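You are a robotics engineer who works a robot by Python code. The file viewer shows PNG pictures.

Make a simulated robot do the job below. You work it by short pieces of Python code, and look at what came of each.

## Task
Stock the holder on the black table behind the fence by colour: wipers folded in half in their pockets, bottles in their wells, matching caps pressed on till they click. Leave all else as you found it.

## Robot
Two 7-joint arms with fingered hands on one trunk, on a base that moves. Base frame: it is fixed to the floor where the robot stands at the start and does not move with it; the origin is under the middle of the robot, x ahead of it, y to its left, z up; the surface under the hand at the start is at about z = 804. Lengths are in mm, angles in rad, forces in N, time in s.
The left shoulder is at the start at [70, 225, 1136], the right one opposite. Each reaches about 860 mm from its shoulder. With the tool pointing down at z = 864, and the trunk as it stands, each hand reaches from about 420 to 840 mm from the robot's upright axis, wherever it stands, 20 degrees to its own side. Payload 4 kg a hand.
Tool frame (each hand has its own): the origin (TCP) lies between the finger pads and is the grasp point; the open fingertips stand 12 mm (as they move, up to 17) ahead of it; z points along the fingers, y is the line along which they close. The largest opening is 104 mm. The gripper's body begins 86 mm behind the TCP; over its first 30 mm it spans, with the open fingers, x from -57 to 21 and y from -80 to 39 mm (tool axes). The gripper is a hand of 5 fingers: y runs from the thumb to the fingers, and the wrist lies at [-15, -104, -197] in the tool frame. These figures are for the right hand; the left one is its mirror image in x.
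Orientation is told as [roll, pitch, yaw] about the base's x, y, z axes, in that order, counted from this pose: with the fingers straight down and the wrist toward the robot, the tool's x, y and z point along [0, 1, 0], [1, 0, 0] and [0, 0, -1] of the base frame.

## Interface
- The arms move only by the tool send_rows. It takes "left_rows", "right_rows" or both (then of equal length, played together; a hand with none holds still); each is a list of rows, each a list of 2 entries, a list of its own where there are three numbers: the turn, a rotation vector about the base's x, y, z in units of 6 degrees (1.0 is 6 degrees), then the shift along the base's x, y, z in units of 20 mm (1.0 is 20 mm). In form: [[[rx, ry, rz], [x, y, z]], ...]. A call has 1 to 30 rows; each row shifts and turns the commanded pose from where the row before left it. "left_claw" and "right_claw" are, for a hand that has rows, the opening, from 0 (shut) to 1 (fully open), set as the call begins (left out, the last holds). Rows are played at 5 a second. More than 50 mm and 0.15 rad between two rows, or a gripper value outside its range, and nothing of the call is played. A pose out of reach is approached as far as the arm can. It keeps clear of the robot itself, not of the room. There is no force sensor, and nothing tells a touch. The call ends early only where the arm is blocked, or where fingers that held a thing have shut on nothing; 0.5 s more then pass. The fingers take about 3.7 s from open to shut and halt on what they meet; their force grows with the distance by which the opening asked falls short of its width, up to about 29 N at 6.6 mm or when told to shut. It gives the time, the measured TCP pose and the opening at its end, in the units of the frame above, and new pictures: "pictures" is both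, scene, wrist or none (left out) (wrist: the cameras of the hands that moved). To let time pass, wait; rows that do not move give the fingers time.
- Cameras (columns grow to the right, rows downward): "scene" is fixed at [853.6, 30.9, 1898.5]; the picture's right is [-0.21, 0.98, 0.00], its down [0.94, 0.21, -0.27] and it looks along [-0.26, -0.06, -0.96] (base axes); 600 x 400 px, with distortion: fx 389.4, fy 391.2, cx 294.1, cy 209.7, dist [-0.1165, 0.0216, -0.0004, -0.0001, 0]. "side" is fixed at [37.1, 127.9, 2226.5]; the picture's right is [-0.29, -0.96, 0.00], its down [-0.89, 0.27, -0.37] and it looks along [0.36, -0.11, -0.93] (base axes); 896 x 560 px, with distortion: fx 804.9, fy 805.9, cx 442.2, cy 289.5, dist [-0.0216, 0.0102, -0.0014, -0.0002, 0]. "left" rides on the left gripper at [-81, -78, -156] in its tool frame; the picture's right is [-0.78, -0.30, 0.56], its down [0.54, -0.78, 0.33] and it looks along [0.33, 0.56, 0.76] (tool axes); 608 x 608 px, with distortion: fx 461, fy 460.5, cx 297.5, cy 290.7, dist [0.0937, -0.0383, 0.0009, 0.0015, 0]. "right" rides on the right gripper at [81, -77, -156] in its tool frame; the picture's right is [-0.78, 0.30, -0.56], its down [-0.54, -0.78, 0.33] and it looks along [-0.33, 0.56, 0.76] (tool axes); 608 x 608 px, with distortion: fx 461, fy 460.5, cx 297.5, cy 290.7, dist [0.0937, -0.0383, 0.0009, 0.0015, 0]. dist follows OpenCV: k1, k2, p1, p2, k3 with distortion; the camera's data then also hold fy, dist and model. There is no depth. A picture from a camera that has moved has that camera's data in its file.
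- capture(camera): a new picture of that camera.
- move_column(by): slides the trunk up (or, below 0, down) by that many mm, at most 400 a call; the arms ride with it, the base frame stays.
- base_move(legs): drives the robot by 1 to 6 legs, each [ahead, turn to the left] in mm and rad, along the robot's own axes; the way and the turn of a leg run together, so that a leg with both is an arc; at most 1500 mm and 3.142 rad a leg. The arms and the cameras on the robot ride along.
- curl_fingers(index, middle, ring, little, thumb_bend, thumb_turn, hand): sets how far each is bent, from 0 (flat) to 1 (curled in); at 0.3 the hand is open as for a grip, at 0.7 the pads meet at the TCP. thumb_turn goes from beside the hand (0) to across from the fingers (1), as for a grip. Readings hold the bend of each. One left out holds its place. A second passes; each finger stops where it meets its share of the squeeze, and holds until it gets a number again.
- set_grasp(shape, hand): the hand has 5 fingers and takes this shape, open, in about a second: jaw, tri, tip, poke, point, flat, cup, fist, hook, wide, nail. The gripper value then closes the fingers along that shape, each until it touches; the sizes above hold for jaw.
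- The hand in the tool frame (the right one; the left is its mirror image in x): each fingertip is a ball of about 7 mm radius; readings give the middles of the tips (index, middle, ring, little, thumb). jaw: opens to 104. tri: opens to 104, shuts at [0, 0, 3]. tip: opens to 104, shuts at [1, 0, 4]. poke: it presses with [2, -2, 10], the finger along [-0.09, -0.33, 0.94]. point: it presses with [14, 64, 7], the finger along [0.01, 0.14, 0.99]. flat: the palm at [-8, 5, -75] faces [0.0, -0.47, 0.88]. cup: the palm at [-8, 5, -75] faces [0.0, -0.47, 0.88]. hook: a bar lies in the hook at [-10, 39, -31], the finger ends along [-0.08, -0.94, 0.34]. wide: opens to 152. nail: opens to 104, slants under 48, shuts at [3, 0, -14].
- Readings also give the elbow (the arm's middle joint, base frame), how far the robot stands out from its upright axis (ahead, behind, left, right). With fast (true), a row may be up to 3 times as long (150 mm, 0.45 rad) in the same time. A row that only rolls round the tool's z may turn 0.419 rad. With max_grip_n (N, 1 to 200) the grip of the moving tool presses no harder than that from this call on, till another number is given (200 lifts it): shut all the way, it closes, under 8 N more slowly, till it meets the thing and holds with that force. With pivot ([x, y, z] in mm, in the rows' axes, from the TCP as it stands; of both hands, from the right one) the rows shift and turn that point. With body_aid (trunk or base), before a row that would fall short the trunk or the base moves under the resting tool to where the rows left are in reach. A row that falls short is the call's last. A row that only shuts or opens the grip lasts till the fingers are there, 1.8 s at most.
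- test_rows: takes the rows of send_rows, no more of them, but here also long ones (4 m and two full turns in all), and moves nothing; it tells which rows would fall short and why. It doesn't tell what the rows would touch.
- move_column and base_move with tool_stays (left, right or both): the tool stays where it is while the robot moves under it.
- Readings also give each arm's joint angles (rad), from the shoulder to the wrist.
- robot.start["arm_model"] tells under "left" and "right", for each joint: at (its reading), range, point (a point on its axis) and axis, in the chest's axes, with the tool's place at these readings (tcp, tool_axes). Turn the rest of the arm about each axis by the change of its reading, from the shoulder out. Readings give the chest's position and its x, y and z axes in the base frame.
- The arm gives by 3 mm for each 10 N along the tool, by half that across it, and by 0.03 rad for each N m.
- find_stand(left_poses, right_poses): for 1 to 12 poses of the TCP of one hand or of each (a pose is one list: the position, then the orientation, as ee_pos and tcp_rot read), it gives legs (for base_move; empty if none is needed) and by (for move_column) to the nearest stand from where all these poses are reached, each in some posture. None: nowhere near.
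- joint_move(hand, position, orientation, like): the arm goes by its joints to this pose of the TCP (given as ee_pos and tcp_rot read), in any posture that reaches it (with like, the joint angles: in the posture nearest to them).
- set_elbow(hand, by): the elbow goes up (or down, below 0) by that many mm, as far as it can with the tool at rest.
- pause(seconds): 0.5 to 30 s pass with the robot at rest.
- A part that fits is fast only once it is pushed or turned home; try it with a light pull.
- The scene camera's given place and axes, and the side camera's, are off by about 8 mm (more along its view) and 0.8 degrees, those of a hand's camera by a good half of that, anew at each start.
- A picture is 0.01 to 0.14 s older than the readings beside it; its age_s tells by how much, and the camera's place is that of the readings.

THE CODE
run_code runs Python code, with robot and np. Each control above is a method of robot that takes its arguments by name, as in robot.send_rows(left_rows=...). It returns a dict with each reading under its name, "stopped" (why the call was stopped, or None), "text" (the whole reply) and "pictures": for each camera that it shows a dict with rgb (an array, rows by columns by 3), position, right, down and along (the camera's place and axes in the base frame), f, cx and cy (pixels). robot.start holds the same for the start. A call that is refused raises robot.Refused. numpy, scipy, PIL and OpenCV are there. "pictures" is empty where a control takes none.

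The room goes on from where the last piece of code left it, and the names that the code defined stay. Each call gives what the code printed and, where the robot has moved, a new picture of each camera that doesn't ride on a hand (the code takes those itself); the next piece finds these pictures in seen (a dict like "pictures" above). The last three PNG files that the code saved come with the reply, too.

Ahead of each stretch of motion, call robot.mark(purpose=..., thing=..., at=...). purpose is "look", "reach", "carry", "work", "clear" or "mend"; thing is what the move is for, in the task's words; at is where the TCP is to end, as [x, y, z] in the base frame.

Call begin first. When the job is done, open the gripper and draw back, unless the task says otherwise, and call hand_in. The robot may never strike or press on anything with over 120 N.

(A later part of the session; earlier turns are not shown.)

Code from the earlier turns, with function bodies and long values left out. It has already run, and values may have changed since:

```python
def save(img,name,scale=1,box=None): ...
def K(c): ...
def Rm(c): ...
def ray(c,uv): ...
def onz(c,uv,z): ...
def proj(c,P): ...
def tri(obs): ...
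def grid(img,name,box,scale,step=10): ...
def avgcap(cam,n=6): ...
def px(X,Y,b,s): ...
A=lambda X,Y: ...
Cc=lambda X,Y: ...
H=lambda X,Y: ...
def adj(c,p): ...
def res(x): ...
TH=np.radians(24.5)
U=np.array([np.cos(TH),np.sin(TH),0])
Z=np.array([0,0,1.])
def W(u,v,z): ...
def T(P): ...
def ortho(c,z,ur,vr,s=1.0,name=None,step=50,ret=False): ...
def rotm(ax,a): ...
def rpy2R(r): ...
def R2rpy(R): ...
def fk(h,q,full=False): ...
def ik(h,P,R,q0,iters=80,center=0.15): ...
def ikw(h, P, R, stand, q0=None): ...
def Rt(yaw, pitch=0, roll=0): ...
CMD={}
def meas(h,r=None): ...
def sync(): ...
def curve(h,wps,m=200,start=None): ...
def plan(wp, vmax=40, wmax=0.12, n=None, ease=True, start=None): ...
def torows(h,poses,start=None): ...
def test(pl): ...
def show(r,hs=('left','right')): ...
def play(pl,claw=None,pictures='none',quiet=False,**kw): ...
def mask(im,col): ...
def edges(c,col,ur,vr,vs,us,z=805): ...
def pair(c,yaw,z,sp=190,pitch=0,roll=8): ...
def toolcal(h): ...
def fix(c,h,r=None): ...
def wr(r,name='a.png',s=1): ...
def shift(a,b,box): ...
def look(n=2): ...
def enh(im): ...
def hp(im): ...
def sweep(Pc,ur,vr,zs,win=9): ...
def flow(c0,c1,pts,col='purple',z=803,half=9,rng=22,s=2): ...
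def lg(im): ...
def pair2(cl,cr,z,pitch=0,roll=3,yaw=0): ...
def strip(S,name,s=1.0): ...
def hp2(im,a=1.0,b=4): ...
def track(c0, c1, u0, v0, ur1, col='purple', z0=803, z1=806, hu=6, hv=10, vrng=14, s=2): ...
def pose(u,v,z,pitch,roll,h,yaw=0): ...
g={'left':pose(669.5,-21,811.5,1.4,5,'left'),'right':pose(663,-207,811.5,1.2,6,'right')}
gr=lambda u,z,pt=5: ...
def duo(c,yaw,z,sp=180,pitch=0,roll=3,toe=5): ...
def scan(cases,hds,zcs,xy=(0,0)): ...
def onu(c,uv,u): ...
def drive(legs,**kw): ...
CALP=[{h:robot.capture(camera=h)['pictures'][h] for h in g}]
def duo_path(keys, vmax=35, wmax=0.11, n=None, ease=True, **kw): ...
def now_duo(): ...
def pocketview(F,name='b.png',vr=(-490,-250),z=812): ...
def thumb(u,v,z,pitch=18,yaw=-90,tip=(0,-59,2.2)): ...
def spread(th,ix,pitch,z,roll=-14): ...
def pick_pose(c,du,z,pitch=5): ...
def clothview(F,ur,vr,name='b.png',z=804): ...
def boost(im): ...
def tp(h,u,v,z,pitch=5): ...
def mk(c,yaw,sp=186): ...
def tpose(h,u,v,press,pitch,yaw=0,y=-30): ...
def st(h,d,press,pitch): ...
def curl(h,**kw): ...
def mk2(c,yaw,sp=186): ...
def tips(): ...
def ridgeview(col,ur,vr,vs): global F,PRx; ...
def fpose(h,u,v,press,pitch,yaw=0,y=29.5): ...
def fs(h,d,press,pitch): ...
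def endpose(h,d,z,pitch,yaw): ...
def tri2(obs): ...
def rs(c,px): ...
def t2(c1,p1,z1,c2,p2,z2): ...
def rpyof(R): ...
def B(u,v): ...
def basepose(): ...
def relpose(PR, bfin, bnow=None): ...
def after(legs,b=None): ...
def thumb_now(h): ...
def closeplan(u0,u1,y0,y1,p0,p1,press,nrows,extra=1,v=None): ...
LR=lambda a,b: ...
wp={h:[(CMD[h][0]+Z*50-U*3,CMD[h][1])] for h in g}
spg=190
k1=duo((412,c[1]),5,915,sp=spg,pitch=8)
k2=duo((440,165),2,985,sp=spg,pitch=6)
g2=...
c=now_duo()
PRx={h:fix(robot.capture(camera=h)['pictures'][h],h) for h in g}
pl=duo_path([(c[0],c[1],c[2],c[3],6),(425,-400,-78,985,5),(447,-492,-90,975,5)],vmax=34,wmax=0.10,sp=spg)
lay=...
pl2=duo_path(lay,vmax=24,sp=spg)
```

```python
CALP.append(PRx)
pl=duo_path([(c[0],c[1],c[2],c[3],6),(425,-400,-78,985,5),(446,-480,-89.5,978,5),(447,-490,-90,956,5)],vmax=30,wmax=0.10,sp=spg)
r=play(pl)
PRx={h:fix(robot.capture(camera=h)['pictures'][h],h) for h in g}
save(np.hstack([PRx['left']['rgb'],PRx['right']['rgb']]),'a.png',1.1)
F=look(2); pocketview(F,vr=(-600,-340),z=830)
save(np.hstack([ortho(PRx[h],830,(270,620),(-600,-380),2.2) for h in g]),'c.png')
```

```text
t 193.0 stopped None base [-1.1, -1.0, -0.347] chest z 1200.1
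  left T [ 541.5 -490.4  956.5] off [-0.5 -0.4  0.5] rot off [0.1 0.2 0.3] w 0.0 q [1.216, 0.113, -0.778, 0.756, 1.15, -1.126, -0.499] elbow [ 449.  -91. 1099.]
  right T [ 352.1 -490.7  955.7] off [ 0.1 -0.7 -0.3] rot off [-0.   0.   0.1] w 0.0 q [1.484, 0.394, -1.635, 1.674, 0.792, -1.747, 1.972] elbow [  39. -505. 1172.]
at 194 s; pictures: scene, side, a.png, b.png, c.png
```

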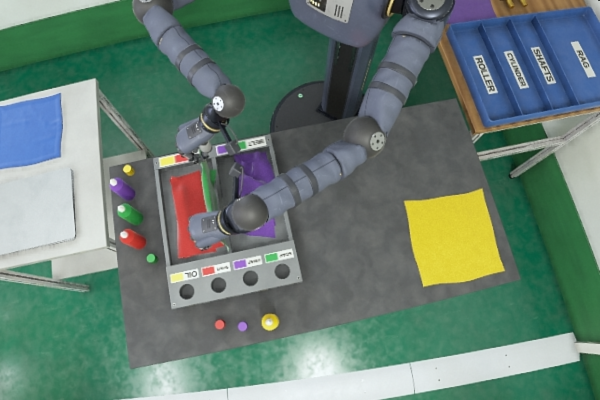

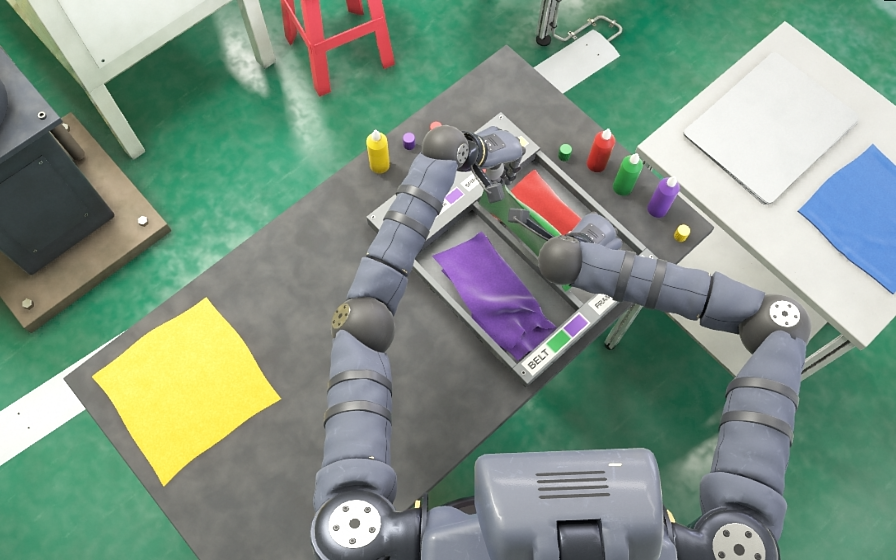

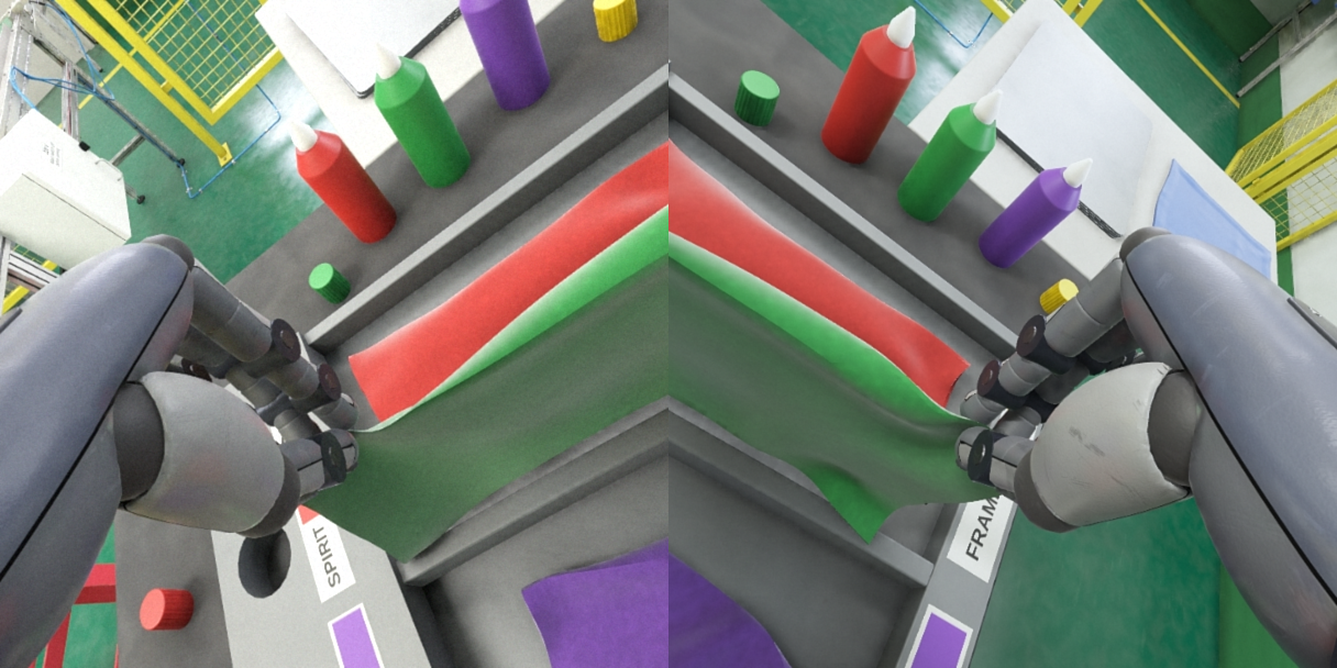

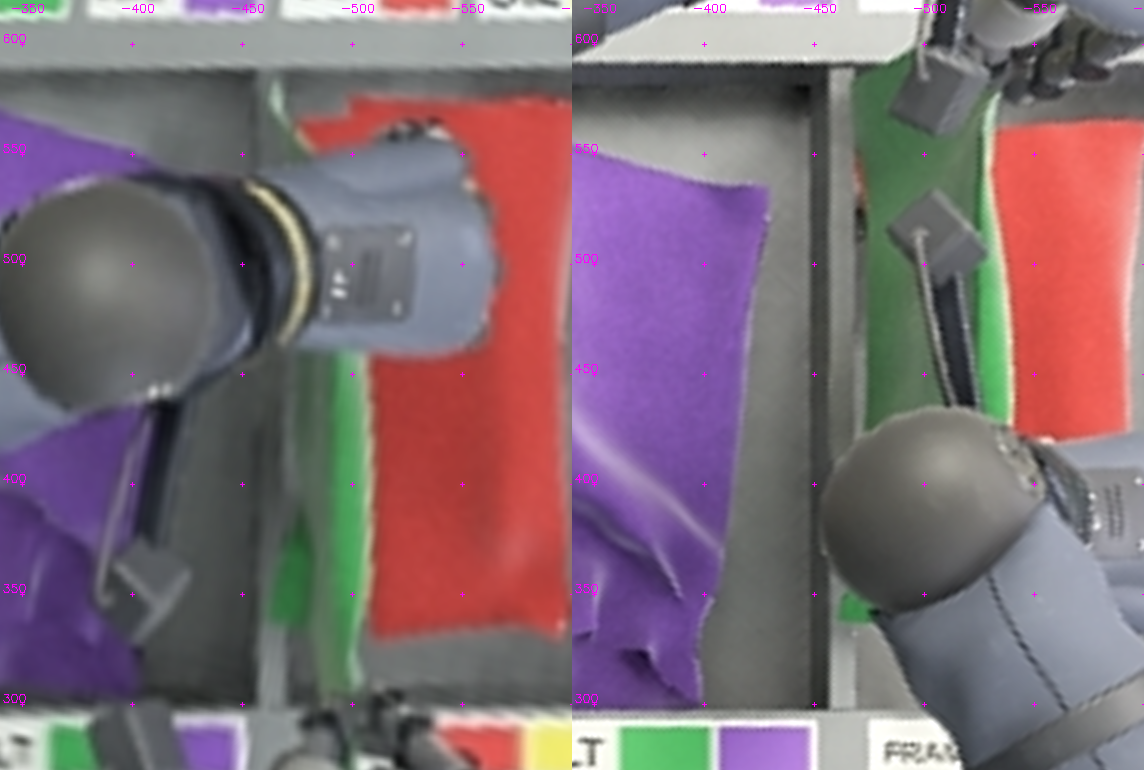

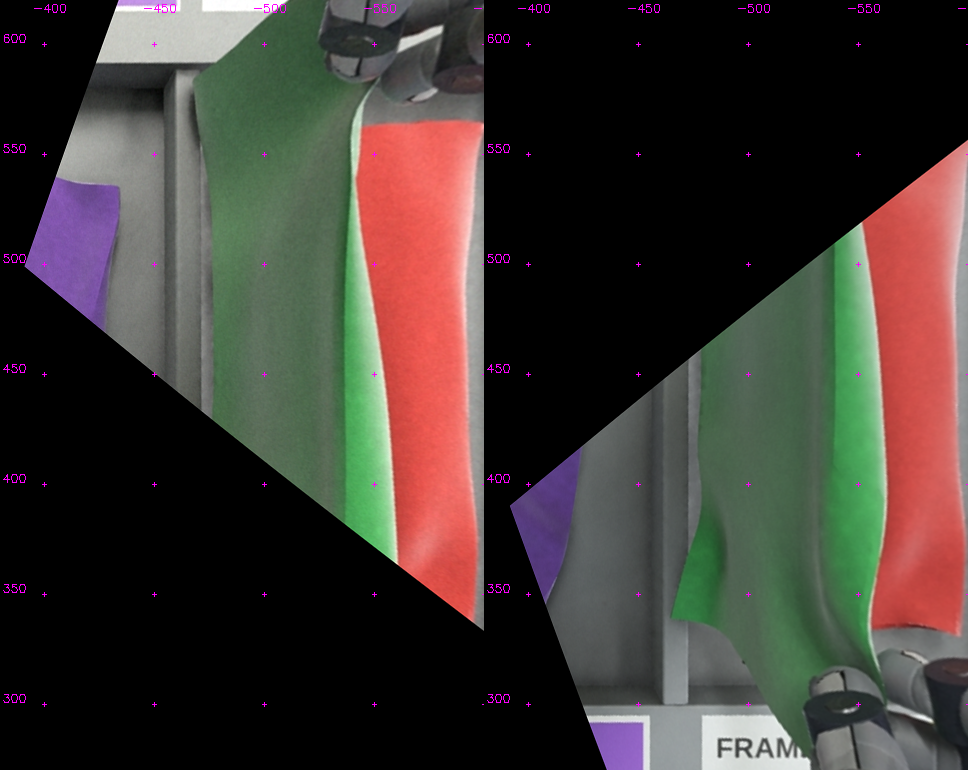

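```python
pl=duo_path([(447,-490,-90,956,5),(445,-503,-90,964,5),(443,-511,-90,960,5),(443,-508,-90,948,6)],vmax=8,sp=spg)
print(len(pl['left']))
r=play(pl)
PRx={h:fix(robot.capture(camera=h)['pictures'][h],h) for h in g}
save(np.hstack([PRx['left']['rgb'],PRx['right']['rgb']]),'a.png',1.1)
F=look(2); pocketview(F,vr=(-600,-340),z=830)
```

```text
7
t 195.6 stopped None base [-1.1, -1.0, -0.347] chest z 1200.1
  left T [ 537.6 -508.2  948.2] off [-0.4 -0.2  0.2] rot off [0.3 0.1 0.3] w 0.0 q [1.237, 0.051, -0.768, 0.639, 1.152, -1.073, -0.557] elbow [ 436. -109. 1106.]
  right T [ 347.9 -508.4  948.3] off [-0.1 -0.4  0.3] rot off [ 0.2 -0.3  0.1] w 0.0 q [1.468, 0.426, -1.642, 1.667, 0.756, -1.714, 1.955] elbow [  30. -509. 1167.]
at 197 s; pictures: scene, side, a.png, b.png
```

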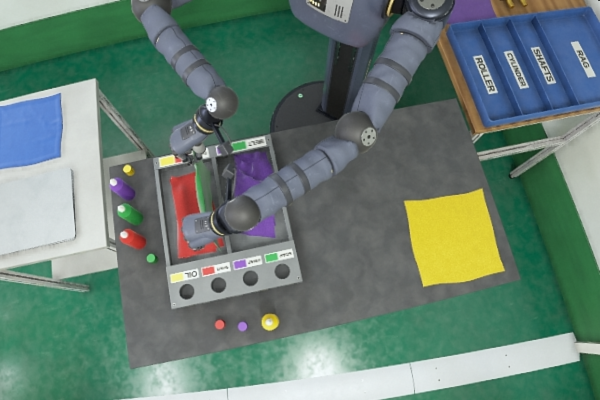

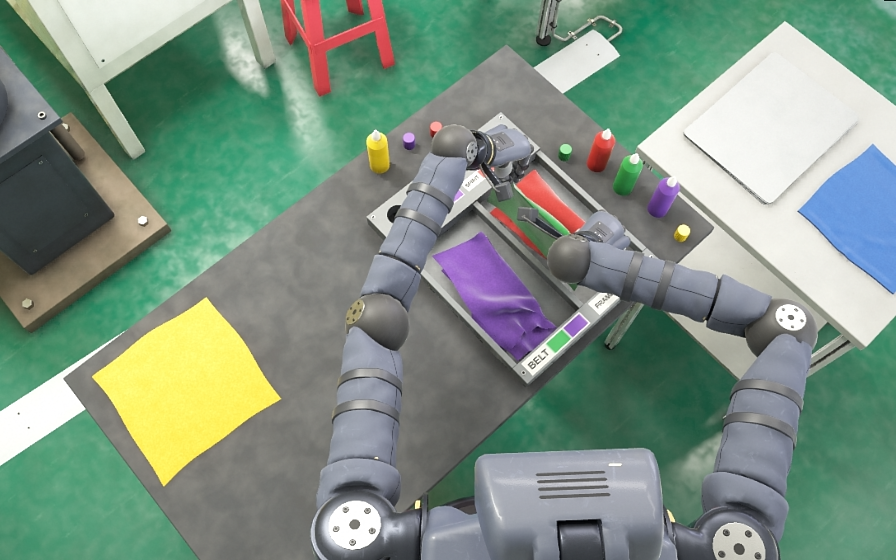

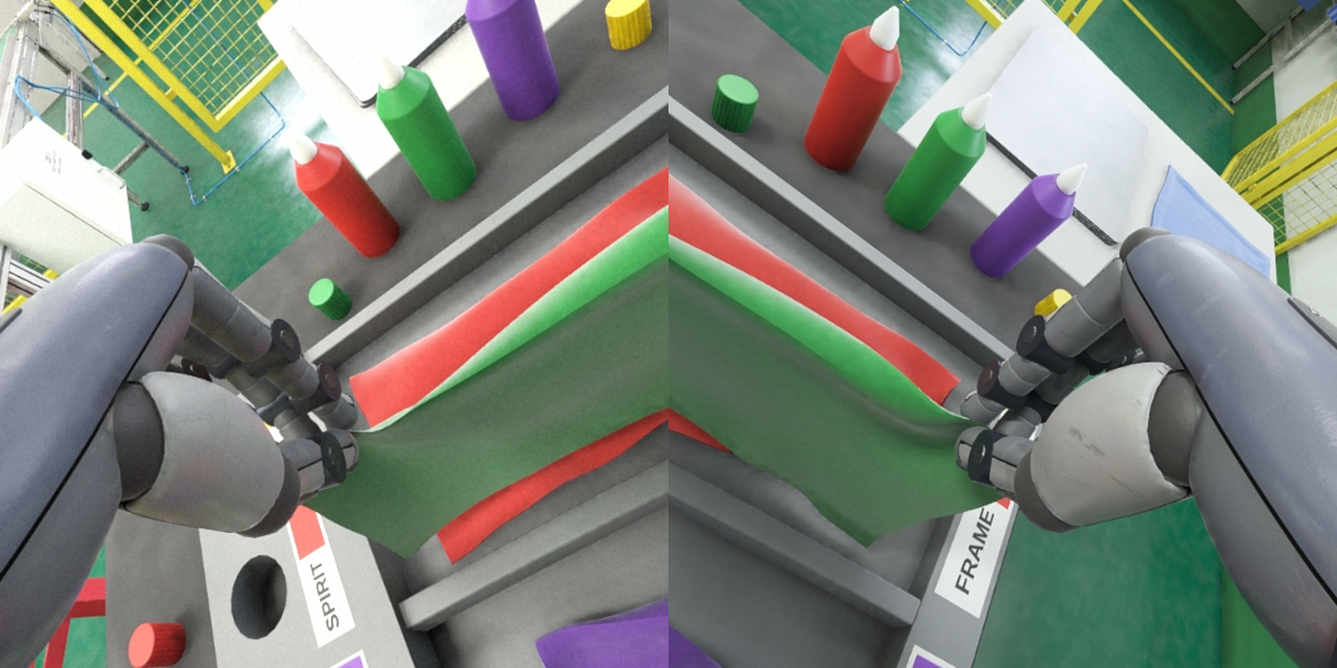

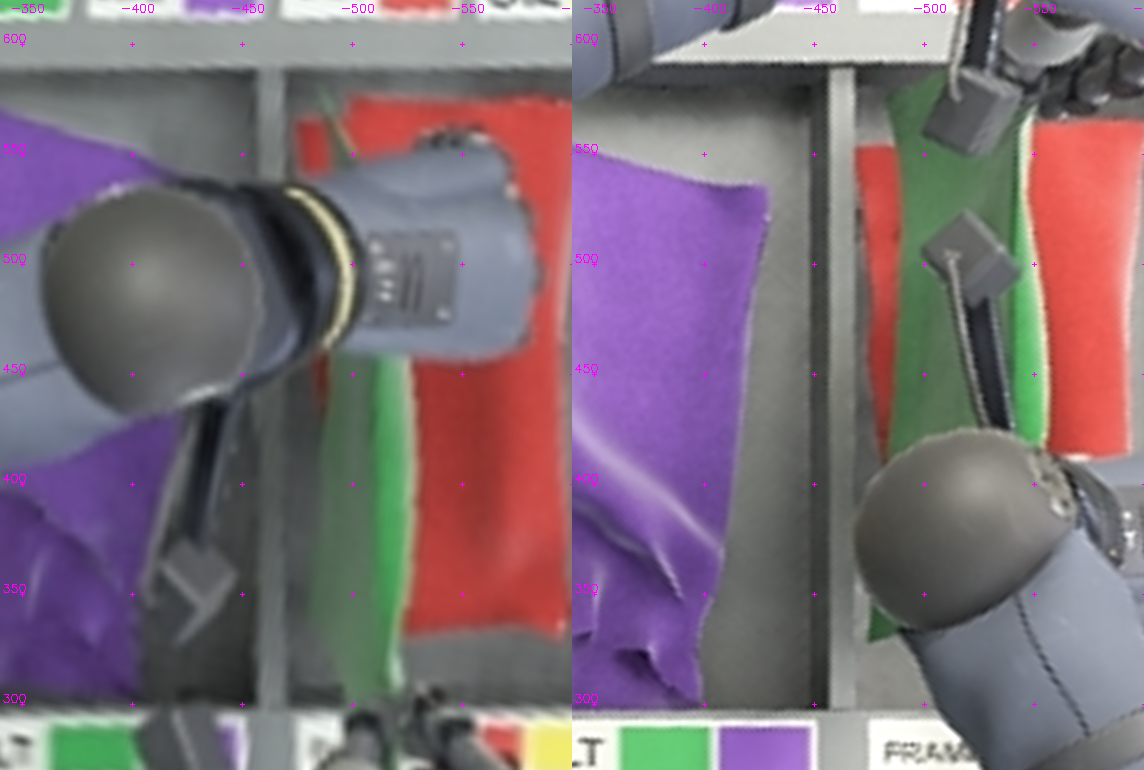

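```python
lay=[(443,-508,-90,948,6),(443,-495,-90,939,6),(443,-468,-90,932,7),(443,-432,-90,915,8),(443,-398,-90,893,9),(443,-365,-90,868,11),(443,-343,-90,852,12),(443,-328,-90,843,13)]
pl=duo_path(lay,vmax=15,sp=spg)
_=test(pl); print(len(pl['left']))
r=play(pl)
PRx={h:fix(robot.capture(camera=h)['pictures'][h],h) for h in g}
save(np.hstack([PRx['left']['rgb'],PRx['right']['rgb']]),'a.png',1.1)
F=look(2); pocketview(F,vr=(-520,-260),z=816)
save(np.hstack([ortho(PRx[h],816,(270,620),(-500,-280),2.2) for h in g]),'c.png')
```

```text
every row is in reach
left fingertips at the last pose, as now bent (base frame): [[619.0, -81.0, 840.0], [636.0, -73.0, 840.0], [652.0, -67.0, 841.0], [665.0, -61.0, 854.0], [622.0, -67.0, 838.0]]
right fingertips at the last pose, as now bent (base frame): [[458.0, -152.0, 840.0], [442.0, -159.0, 839.0], [428.0, -169.0, 842.0], [414.0, -176.0, 854.0], [447.0, -143.0, 837.0]]
17
t 200.4 stopped None base [-1.1, -1.0, -0.347] chest z 1200.9
  left T [ 537.4 -328.2  842.8] off [-0.6 -0.2 -0.2] rot off [0.1 0.2 0.1] w 0.0 q [0.66, 0.583, -0.679, 1.449, 1.243, -0.92, -0.524] elbow [460. 103. 987.]
  right T [ 347.8 -328.   843.3] off [-0.2  0.   0.3] rot off [ 0.   0.1 -0. ] w 0.0 q [1.227, 0.023, -1.824, 1.66, 0.588, -1.995, 2.365] elbow [ 122. -418. 1085.]
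at 200 s; pictures: scene, side, a.png, b.png, c.png
```

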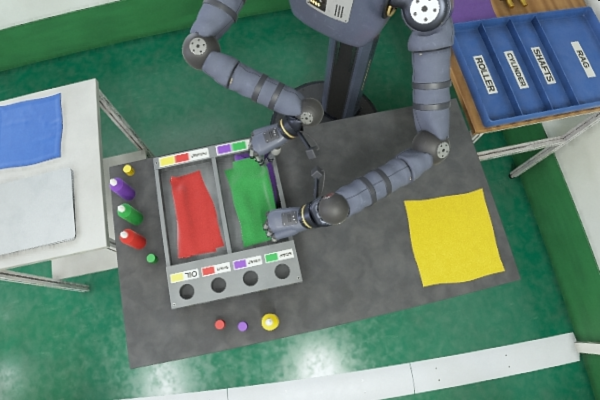

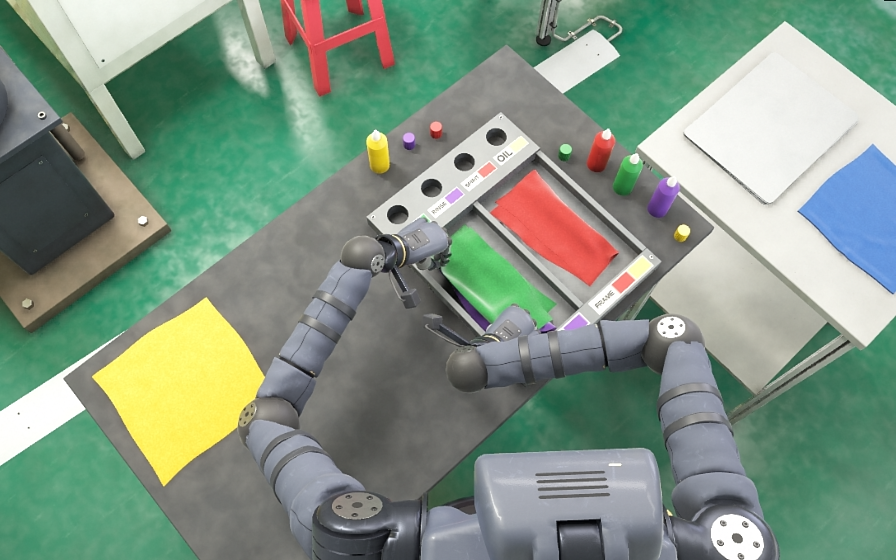

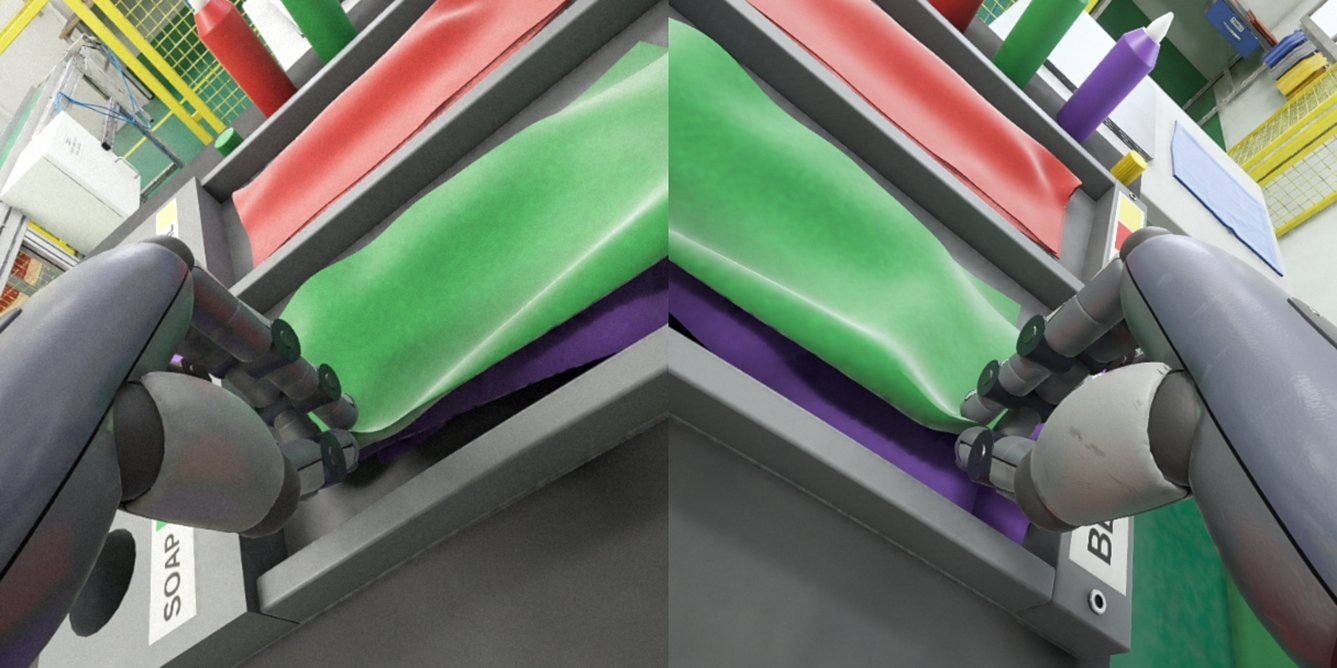

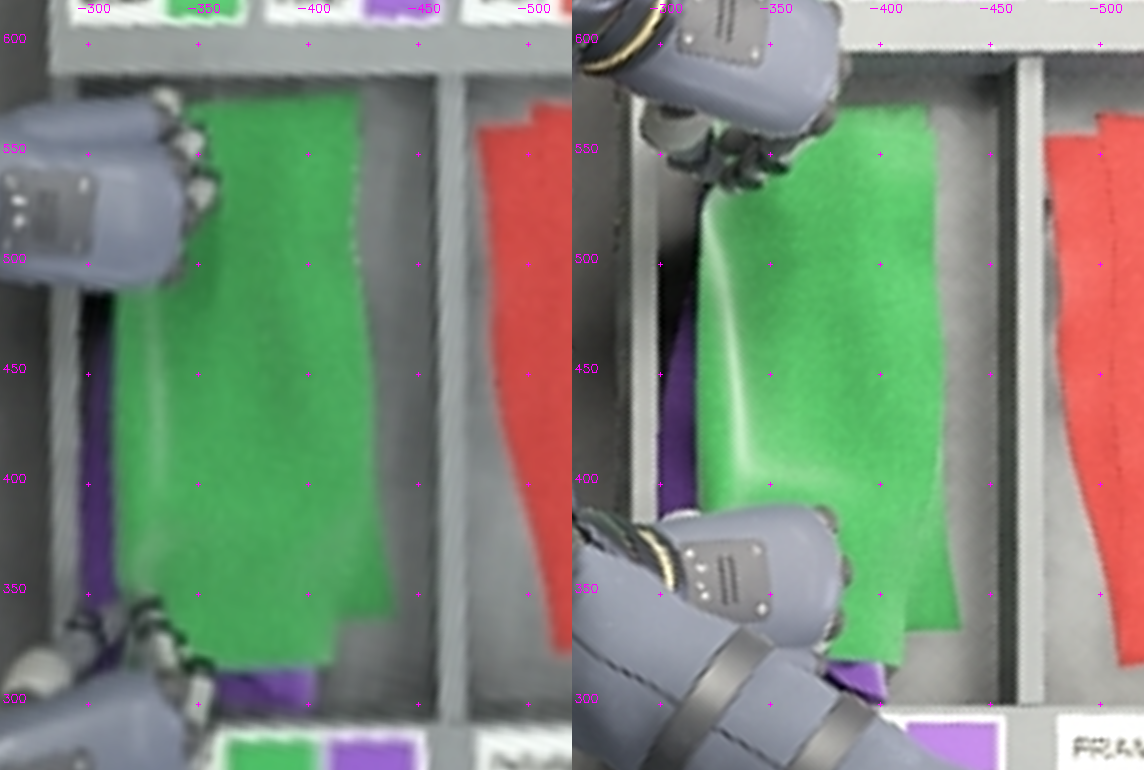

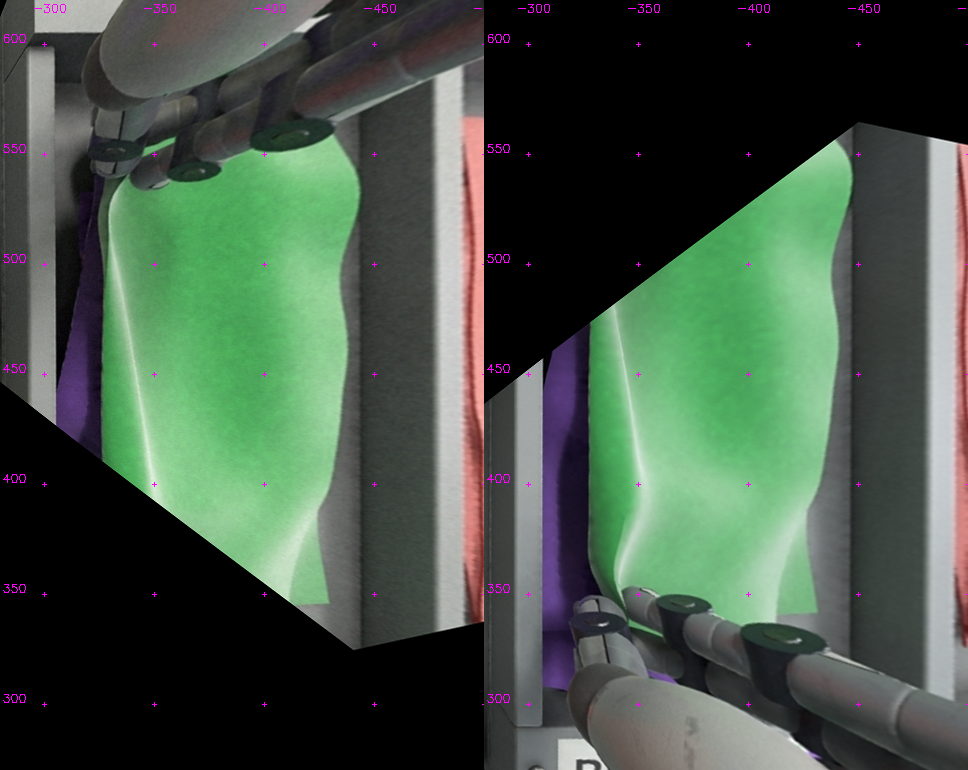

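```python
robot.mark(purpose='clear',thing='green wiper',at=[float(x) for x in W(538,-335,905)])
kk=np.array([(443,-326,-90,842,13),(443,-324,-90,842,13),(443,-323,-90,846,12),(443,-323,-90,853,11),(443,-324,-90,863,10),(443,-327,-90,876,9),(444,-332,-89.5,890,8),(446,-338,-89,901,7),(447,-342,-88.5,906,6)])
ps=[duo((a[0],a[1]),a[2],a[3],pitch=a[4],sp=spg) for a in kk]; pl={h:[p[h] for p in ps] for h in g}
r=play(pl,{'left':0.43,'right':0.43})
PRx={h:fix(robot.capture(camera=h)['pictures'][h],h) for h in g}
save(np.hstack([PRx['left']['rgb'],PRx['right']['rgb']]),'a.png',1.1)
F=look(2); pocketview(F,vr=(-520,-260),z=816)
```

```text
t 202.5 stopped None base [-1.1, -1.0, -0.347] chest z 1200.9
  left T [ 541.3 -339.9  905.3] off [-0.7 -0.4 -0.7] rot off [-0.2 -0.1 -0.1] w 44.2 q [0.834, 0.56, -0.717, 1.466, 1.175, -1.131, -0.328] elbow [ 482.   73. 1020.]
  right T [ 351.7 -345.   905.6] off [-0.3 -0.5 -0.4] rot off [ 0.  -0.2 -0.1] w 44.3 q [1.428, 0.119, -1.772, 1.775, 0.824, -1.901, 2.34] elbow [ 112. -452. 1150.]
at 203 s; pictures: scene, side, a.png, b.png
```

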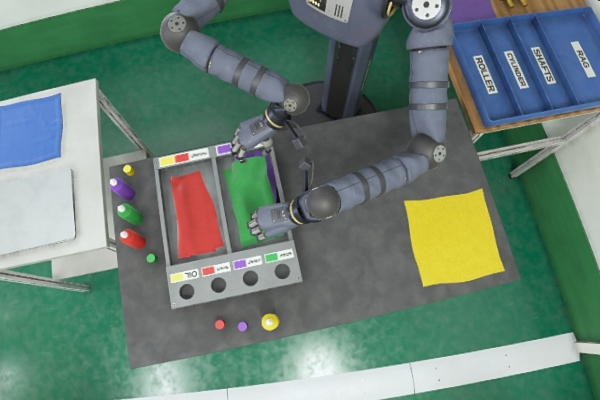

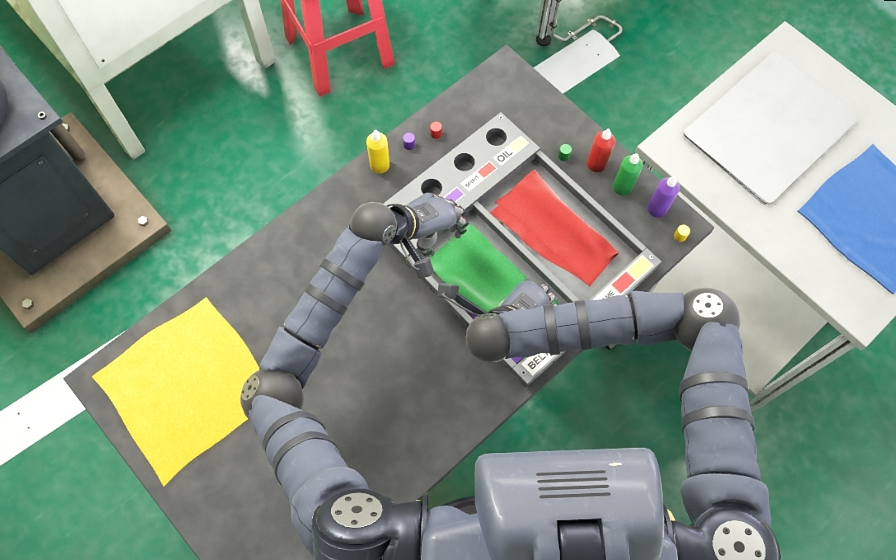

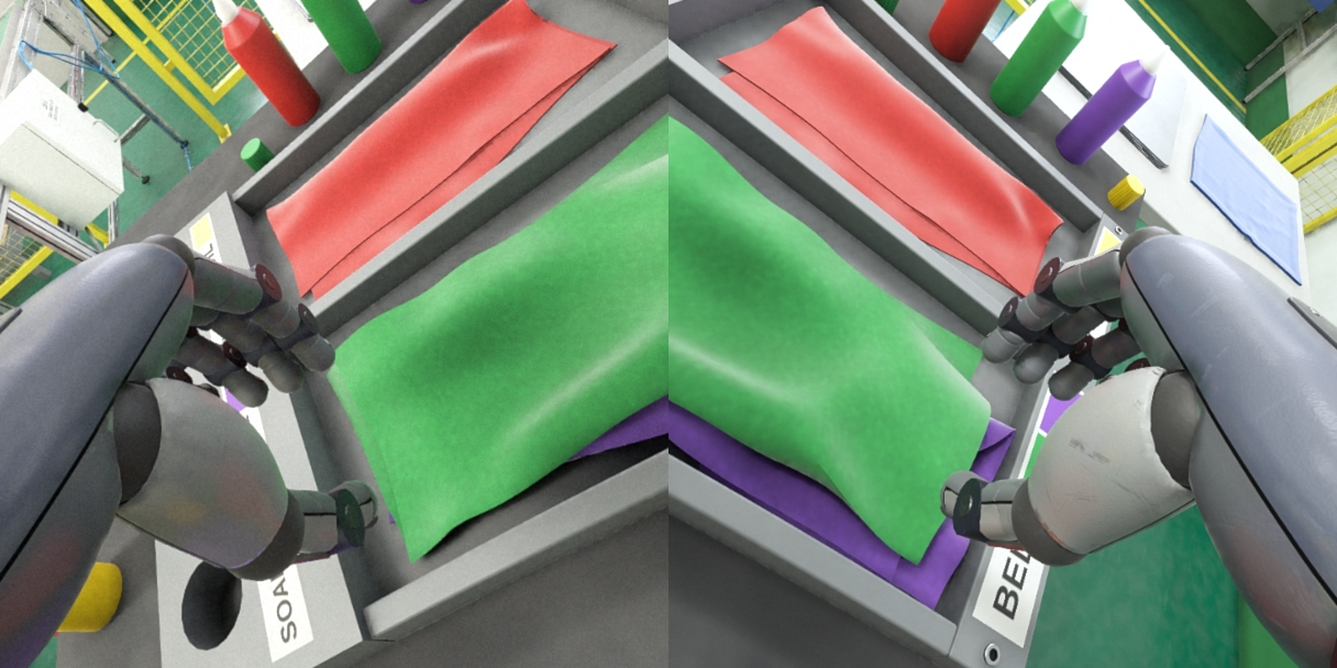

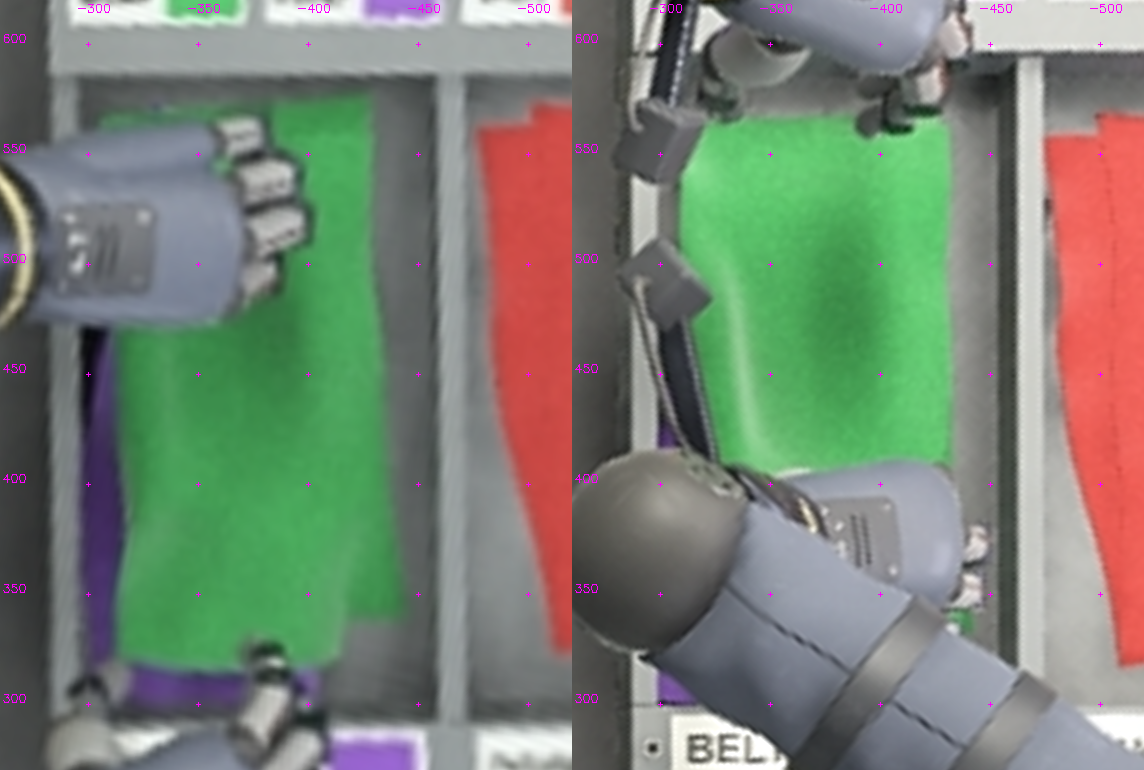

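```python
yw=-3.7; dirn=np.array([np.cos(np.radians(yw)),np.sin(np.radians(yw))])
ymid=np.array([674.0,174.0]); f=mk2(ymid-24*dirn,yw,190)
legs=[[0,float(TH+np.radians(7)-basepose()[2])]]
bf=after(legs); print(bf)
cs={'pre':f(0,-70),'push':f(0,2),'push2':f(30,2,pitch=8,y=-7),'lift':duo(ymid,yw,985,sp=190,pitch=6)}
scan(cs,[3,7,11],[1200],xy=(0,0))
tgt=f(0,-75)
pl=plan({h:[relpose(tgt[h],bf)] for h in g},vmax=40)
_=test(pl); print(len(pl['left']),[T(pl[h][-1][0]).round() for h in g])
```

```text
[-1.1        -1.          0.54977871]
chest 1200
pre       3:1.06j2/0.47j2 7:0.94j2/0.57j2 11:0.83j2/0.66j2
push      3:1.00j2/0.42j2 7:0.89j2/0.52j2 11:0.78j2/0.62j2
push2     3:1.00j2/0.42j2 7:0.89j2/0.52j2 11:0.78j2/0.61j2
lift      3:0.90j6/0.51j2 7:0.91j6/0.59j6 11:0.89j2/0.55j6
every row is in reach
left fingertips at the last pose, as now bent (base frame): [[753.0, -94.0, 890.0], [763.0, -81.0, 889.0], [773.0, -68.0, 892.0], [783.0, -56.0, 904.0], [708.0, -55.0, 885.0]]
right fingertips at the last pose, as now bent (base frame): [[665.0, -243.0, 888.0], [658.0, -258.0, 887.0], [651.0, -274.0, 890.0], [645.0, -289.0, 902.0], [608.0, -223.0, 884.0]]
7 [array([ 638., -369.,  891.]), array([ 482., -478.,  890.])]
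at 203 s; pictures: scene, side
```

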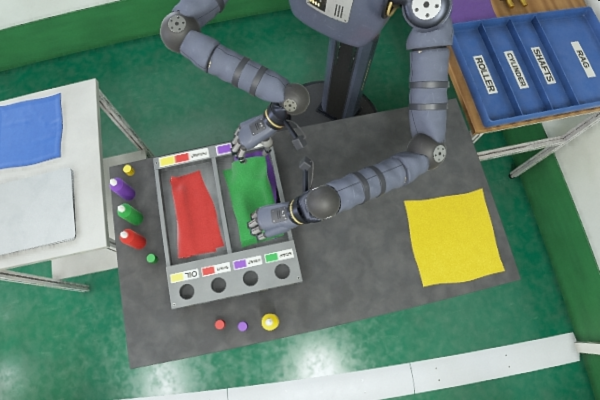

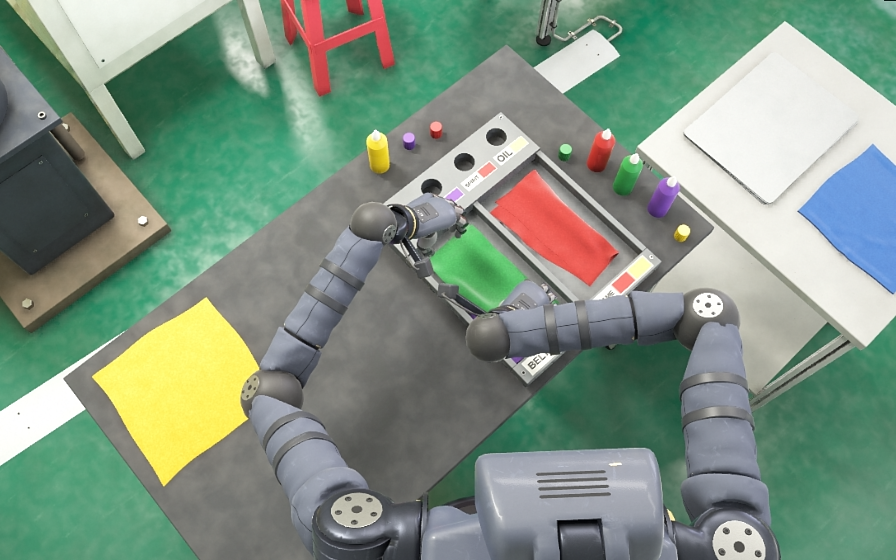

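```python
robot.mark(purpose='reach',thing='yellow wiper',at=[float(x) for x in f(0,2)['left'][0]])
r=play(pl)
r=drive(legs)
PRx={h:fix(robot.capture(camera=h)['pictures'][h],h) for h in g}
for h in g:
    print(h); edges(PRx[h],'yellow',(530,830),(20,330),[100,130,176,220,250],[740,770],z=804)
clothview(PRx,(530,840),(30,320),'c.png')
F=look(2); pocketview(F,vr=(-660,-270),z=814)
```

```text
t 204.3 stopped None base [-1.1, -1.0, -0.347] chest z 1200.6
  left T [ 637.2 -369.1  890.4] off [-0.4  0.3 -0.6] rot off [ 0.2  0.2 -0.1] w 44.2 q [0.913, 0.442, -0.719, 1.222, 0.744, -1.054, 0.188] elbow [ 477.   29. 1027.]
  right T [ 481.1 -478.5  889.6] off [-0.5 -0.2  0. ] rot off [-0.   0.1 -0.2] w 44.3 q [1.475, 0.188, -1.824, 1.25, 0.805, -1.061, 1.497] elbow [  95. -469. 1165.]
t 207.1 stopped None base [0.2, -1.2, 0.55] chest z 1200.6
  left T [685.8 267.7 890.4] off [0. 0. 0.] rot off [0. 0. 0.] w 44.2 q [0.908, 0.443, -0.717, 1.227, 0.735, -1.049, 0.199] elbow [ 274.  391. 1026.]
  right T [674.2  77.4 889.6] off [0. 0. 0.] rot off [0. 0. 0.] w 44.3 q [1.473, 0.194, -1.822, 1.253, 0.801, -1.054, 1.494] elbow [ 426. -220. 1164.]
left
  v 100 u 726.5 796.0 mid 761.25
  v 130 u 692.5 801.5 mid 747.0
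  v 176 u 641.5 807.5 mid 724.5
  v 220 u 594.5 804.5 mid 699.5
  v 250 u 595.5 804.5 mid 700.0
  u 740 v 88.0 291.0 mid 189.5
  u 770 v 62.0 290.0 mid 176.0
right
  v 100 u 585.5 797.0 mid 691.25
  v 130 u 584.0 802.0 mid 693.0
  v 176 u 647.5 808.0 mid 727.75
  v 220 u 710.5 806.0 mid 758.25
  v 250 u 754.5 805.5 mid 780.0
  u 740 v 44.5 240.0 mid 142.25
  u 770 v 32.0 260.5 mid 146.25
at 207 s; pictures: scene, side, c.png, b.png
```

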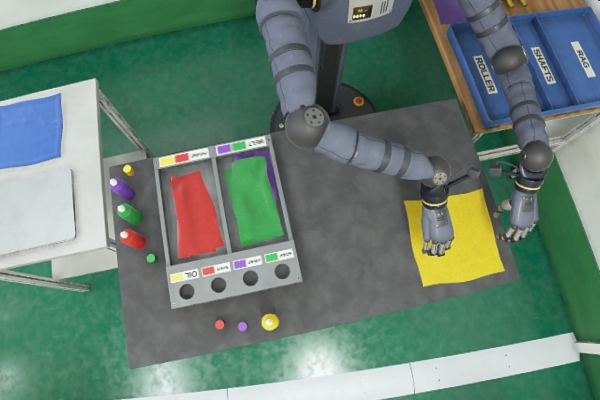

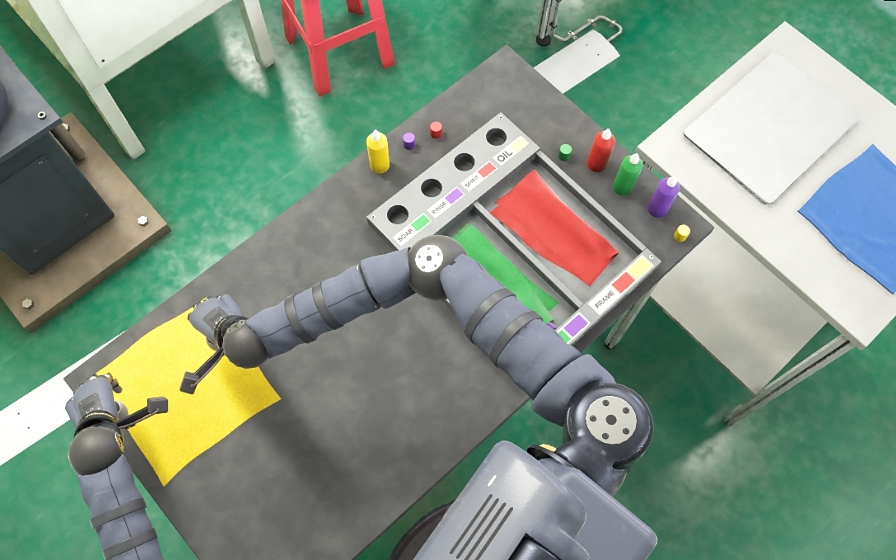

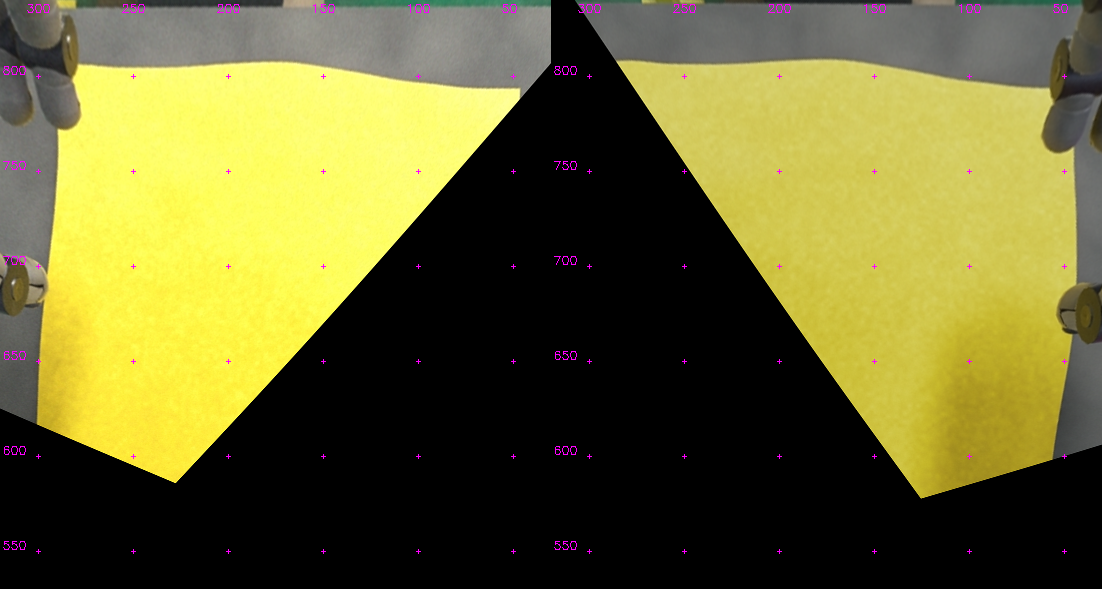

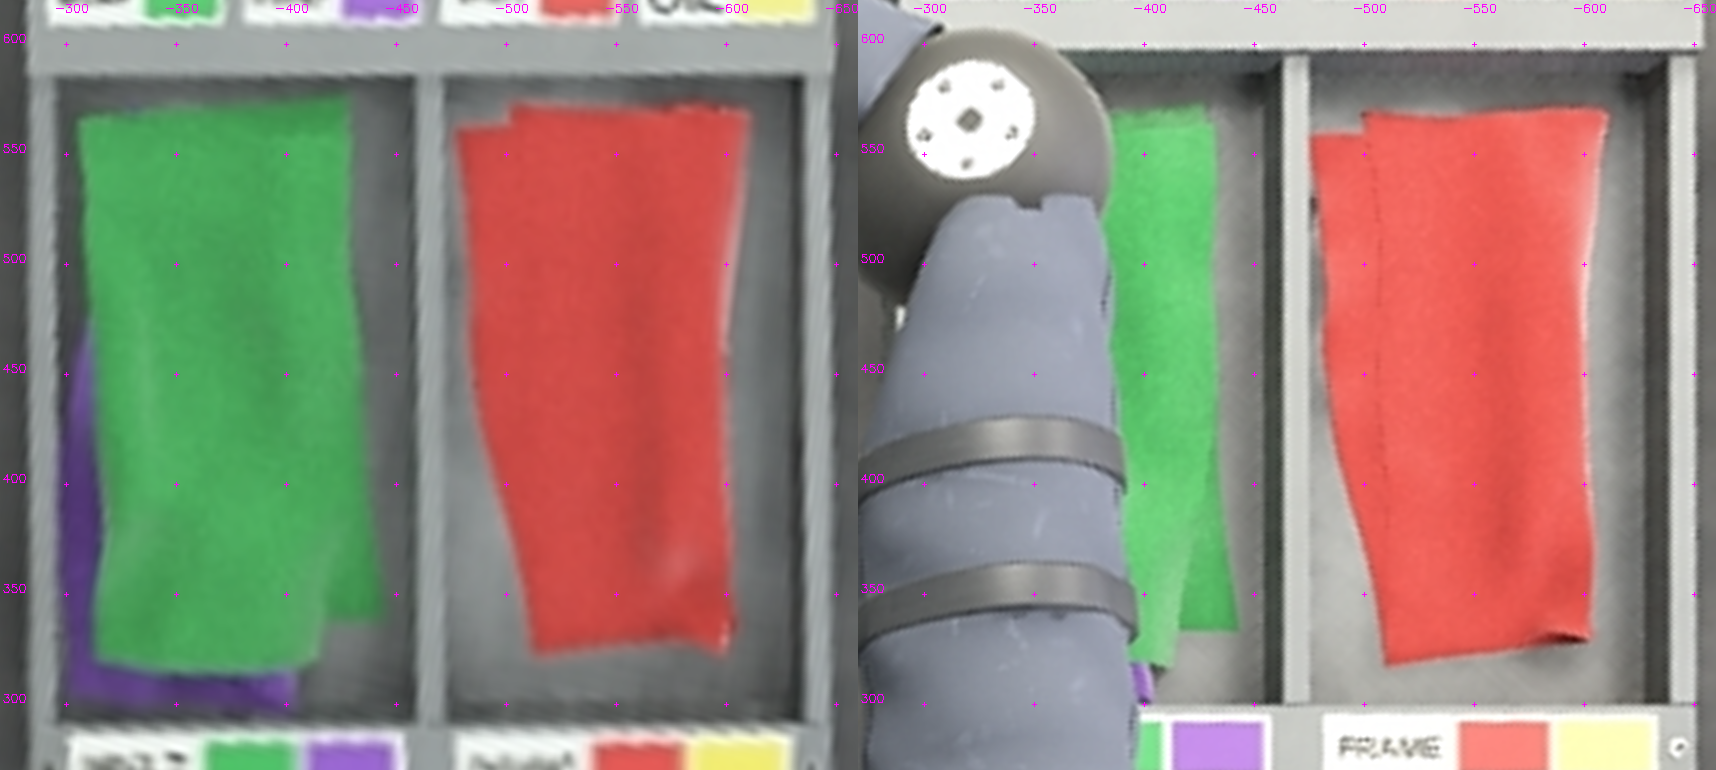

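```python
f=mk2(ymid+np.array([0.5,-0.5])-24*dirn,yw,190)
PRS={'left':2.0,'right':1.6}
pl=plan({h:[f(0,-12)[h],f(0,PRS[h])[h]] for h in g},vmax=18)
r=play(pl,max_grip_n=9)
tips()
for h in g: print(r[h+'_fingertips'])
```

```text
t 208.8 stopped None base [0.2, -1.2, 0.55] chest z 1200.6
  left T [685.6 267.9 816.3] off [-0.5 -0.2  2.3] rot off [ 0.   0.  -0.1] w 44.1 q [0.834, 0.394, -0.735, 1.084, 0.717, -0.881, 0.127] elbow [ 266.  374. 1004.]
  right T [673.1  78.3 815.2] off [-0.8  0.1  2.2] rot off [ 0.1  0.1 -0.2] w 44.3 q [1.344, 0.133, -1.871, 1.112, 0.703, -0.953, 1.55] elbow [ 418. -202. 1121.]
left index,middle,thumb [array([713.4, 257.1, 815. ]), array([716.7, 273.9, 813.9]), array([655.9, 272.4, 811.4])]
right index,middle,thumb [array([702.4,  85. , 814.1]), array([702.4,  68.2, 813.7]), array([643.2,  77.8, 809.4])]
[[-6.2, 28.9, 4.1], [10.9, 29.5, 4.5], [26.7, 29.7, -0.8], [41.6, 32.7, -11.6], [0.0, -30.4, 2.3]]
[[5.9, 29.2, 3.9], [-10.9, 28.9, 3.5], [-28.7, 29.7, 1.6], [-43.3, 32.1, -12.1], [-0.1, -30.3, 3.2]]
at 209 s; pictures: scene, side
```

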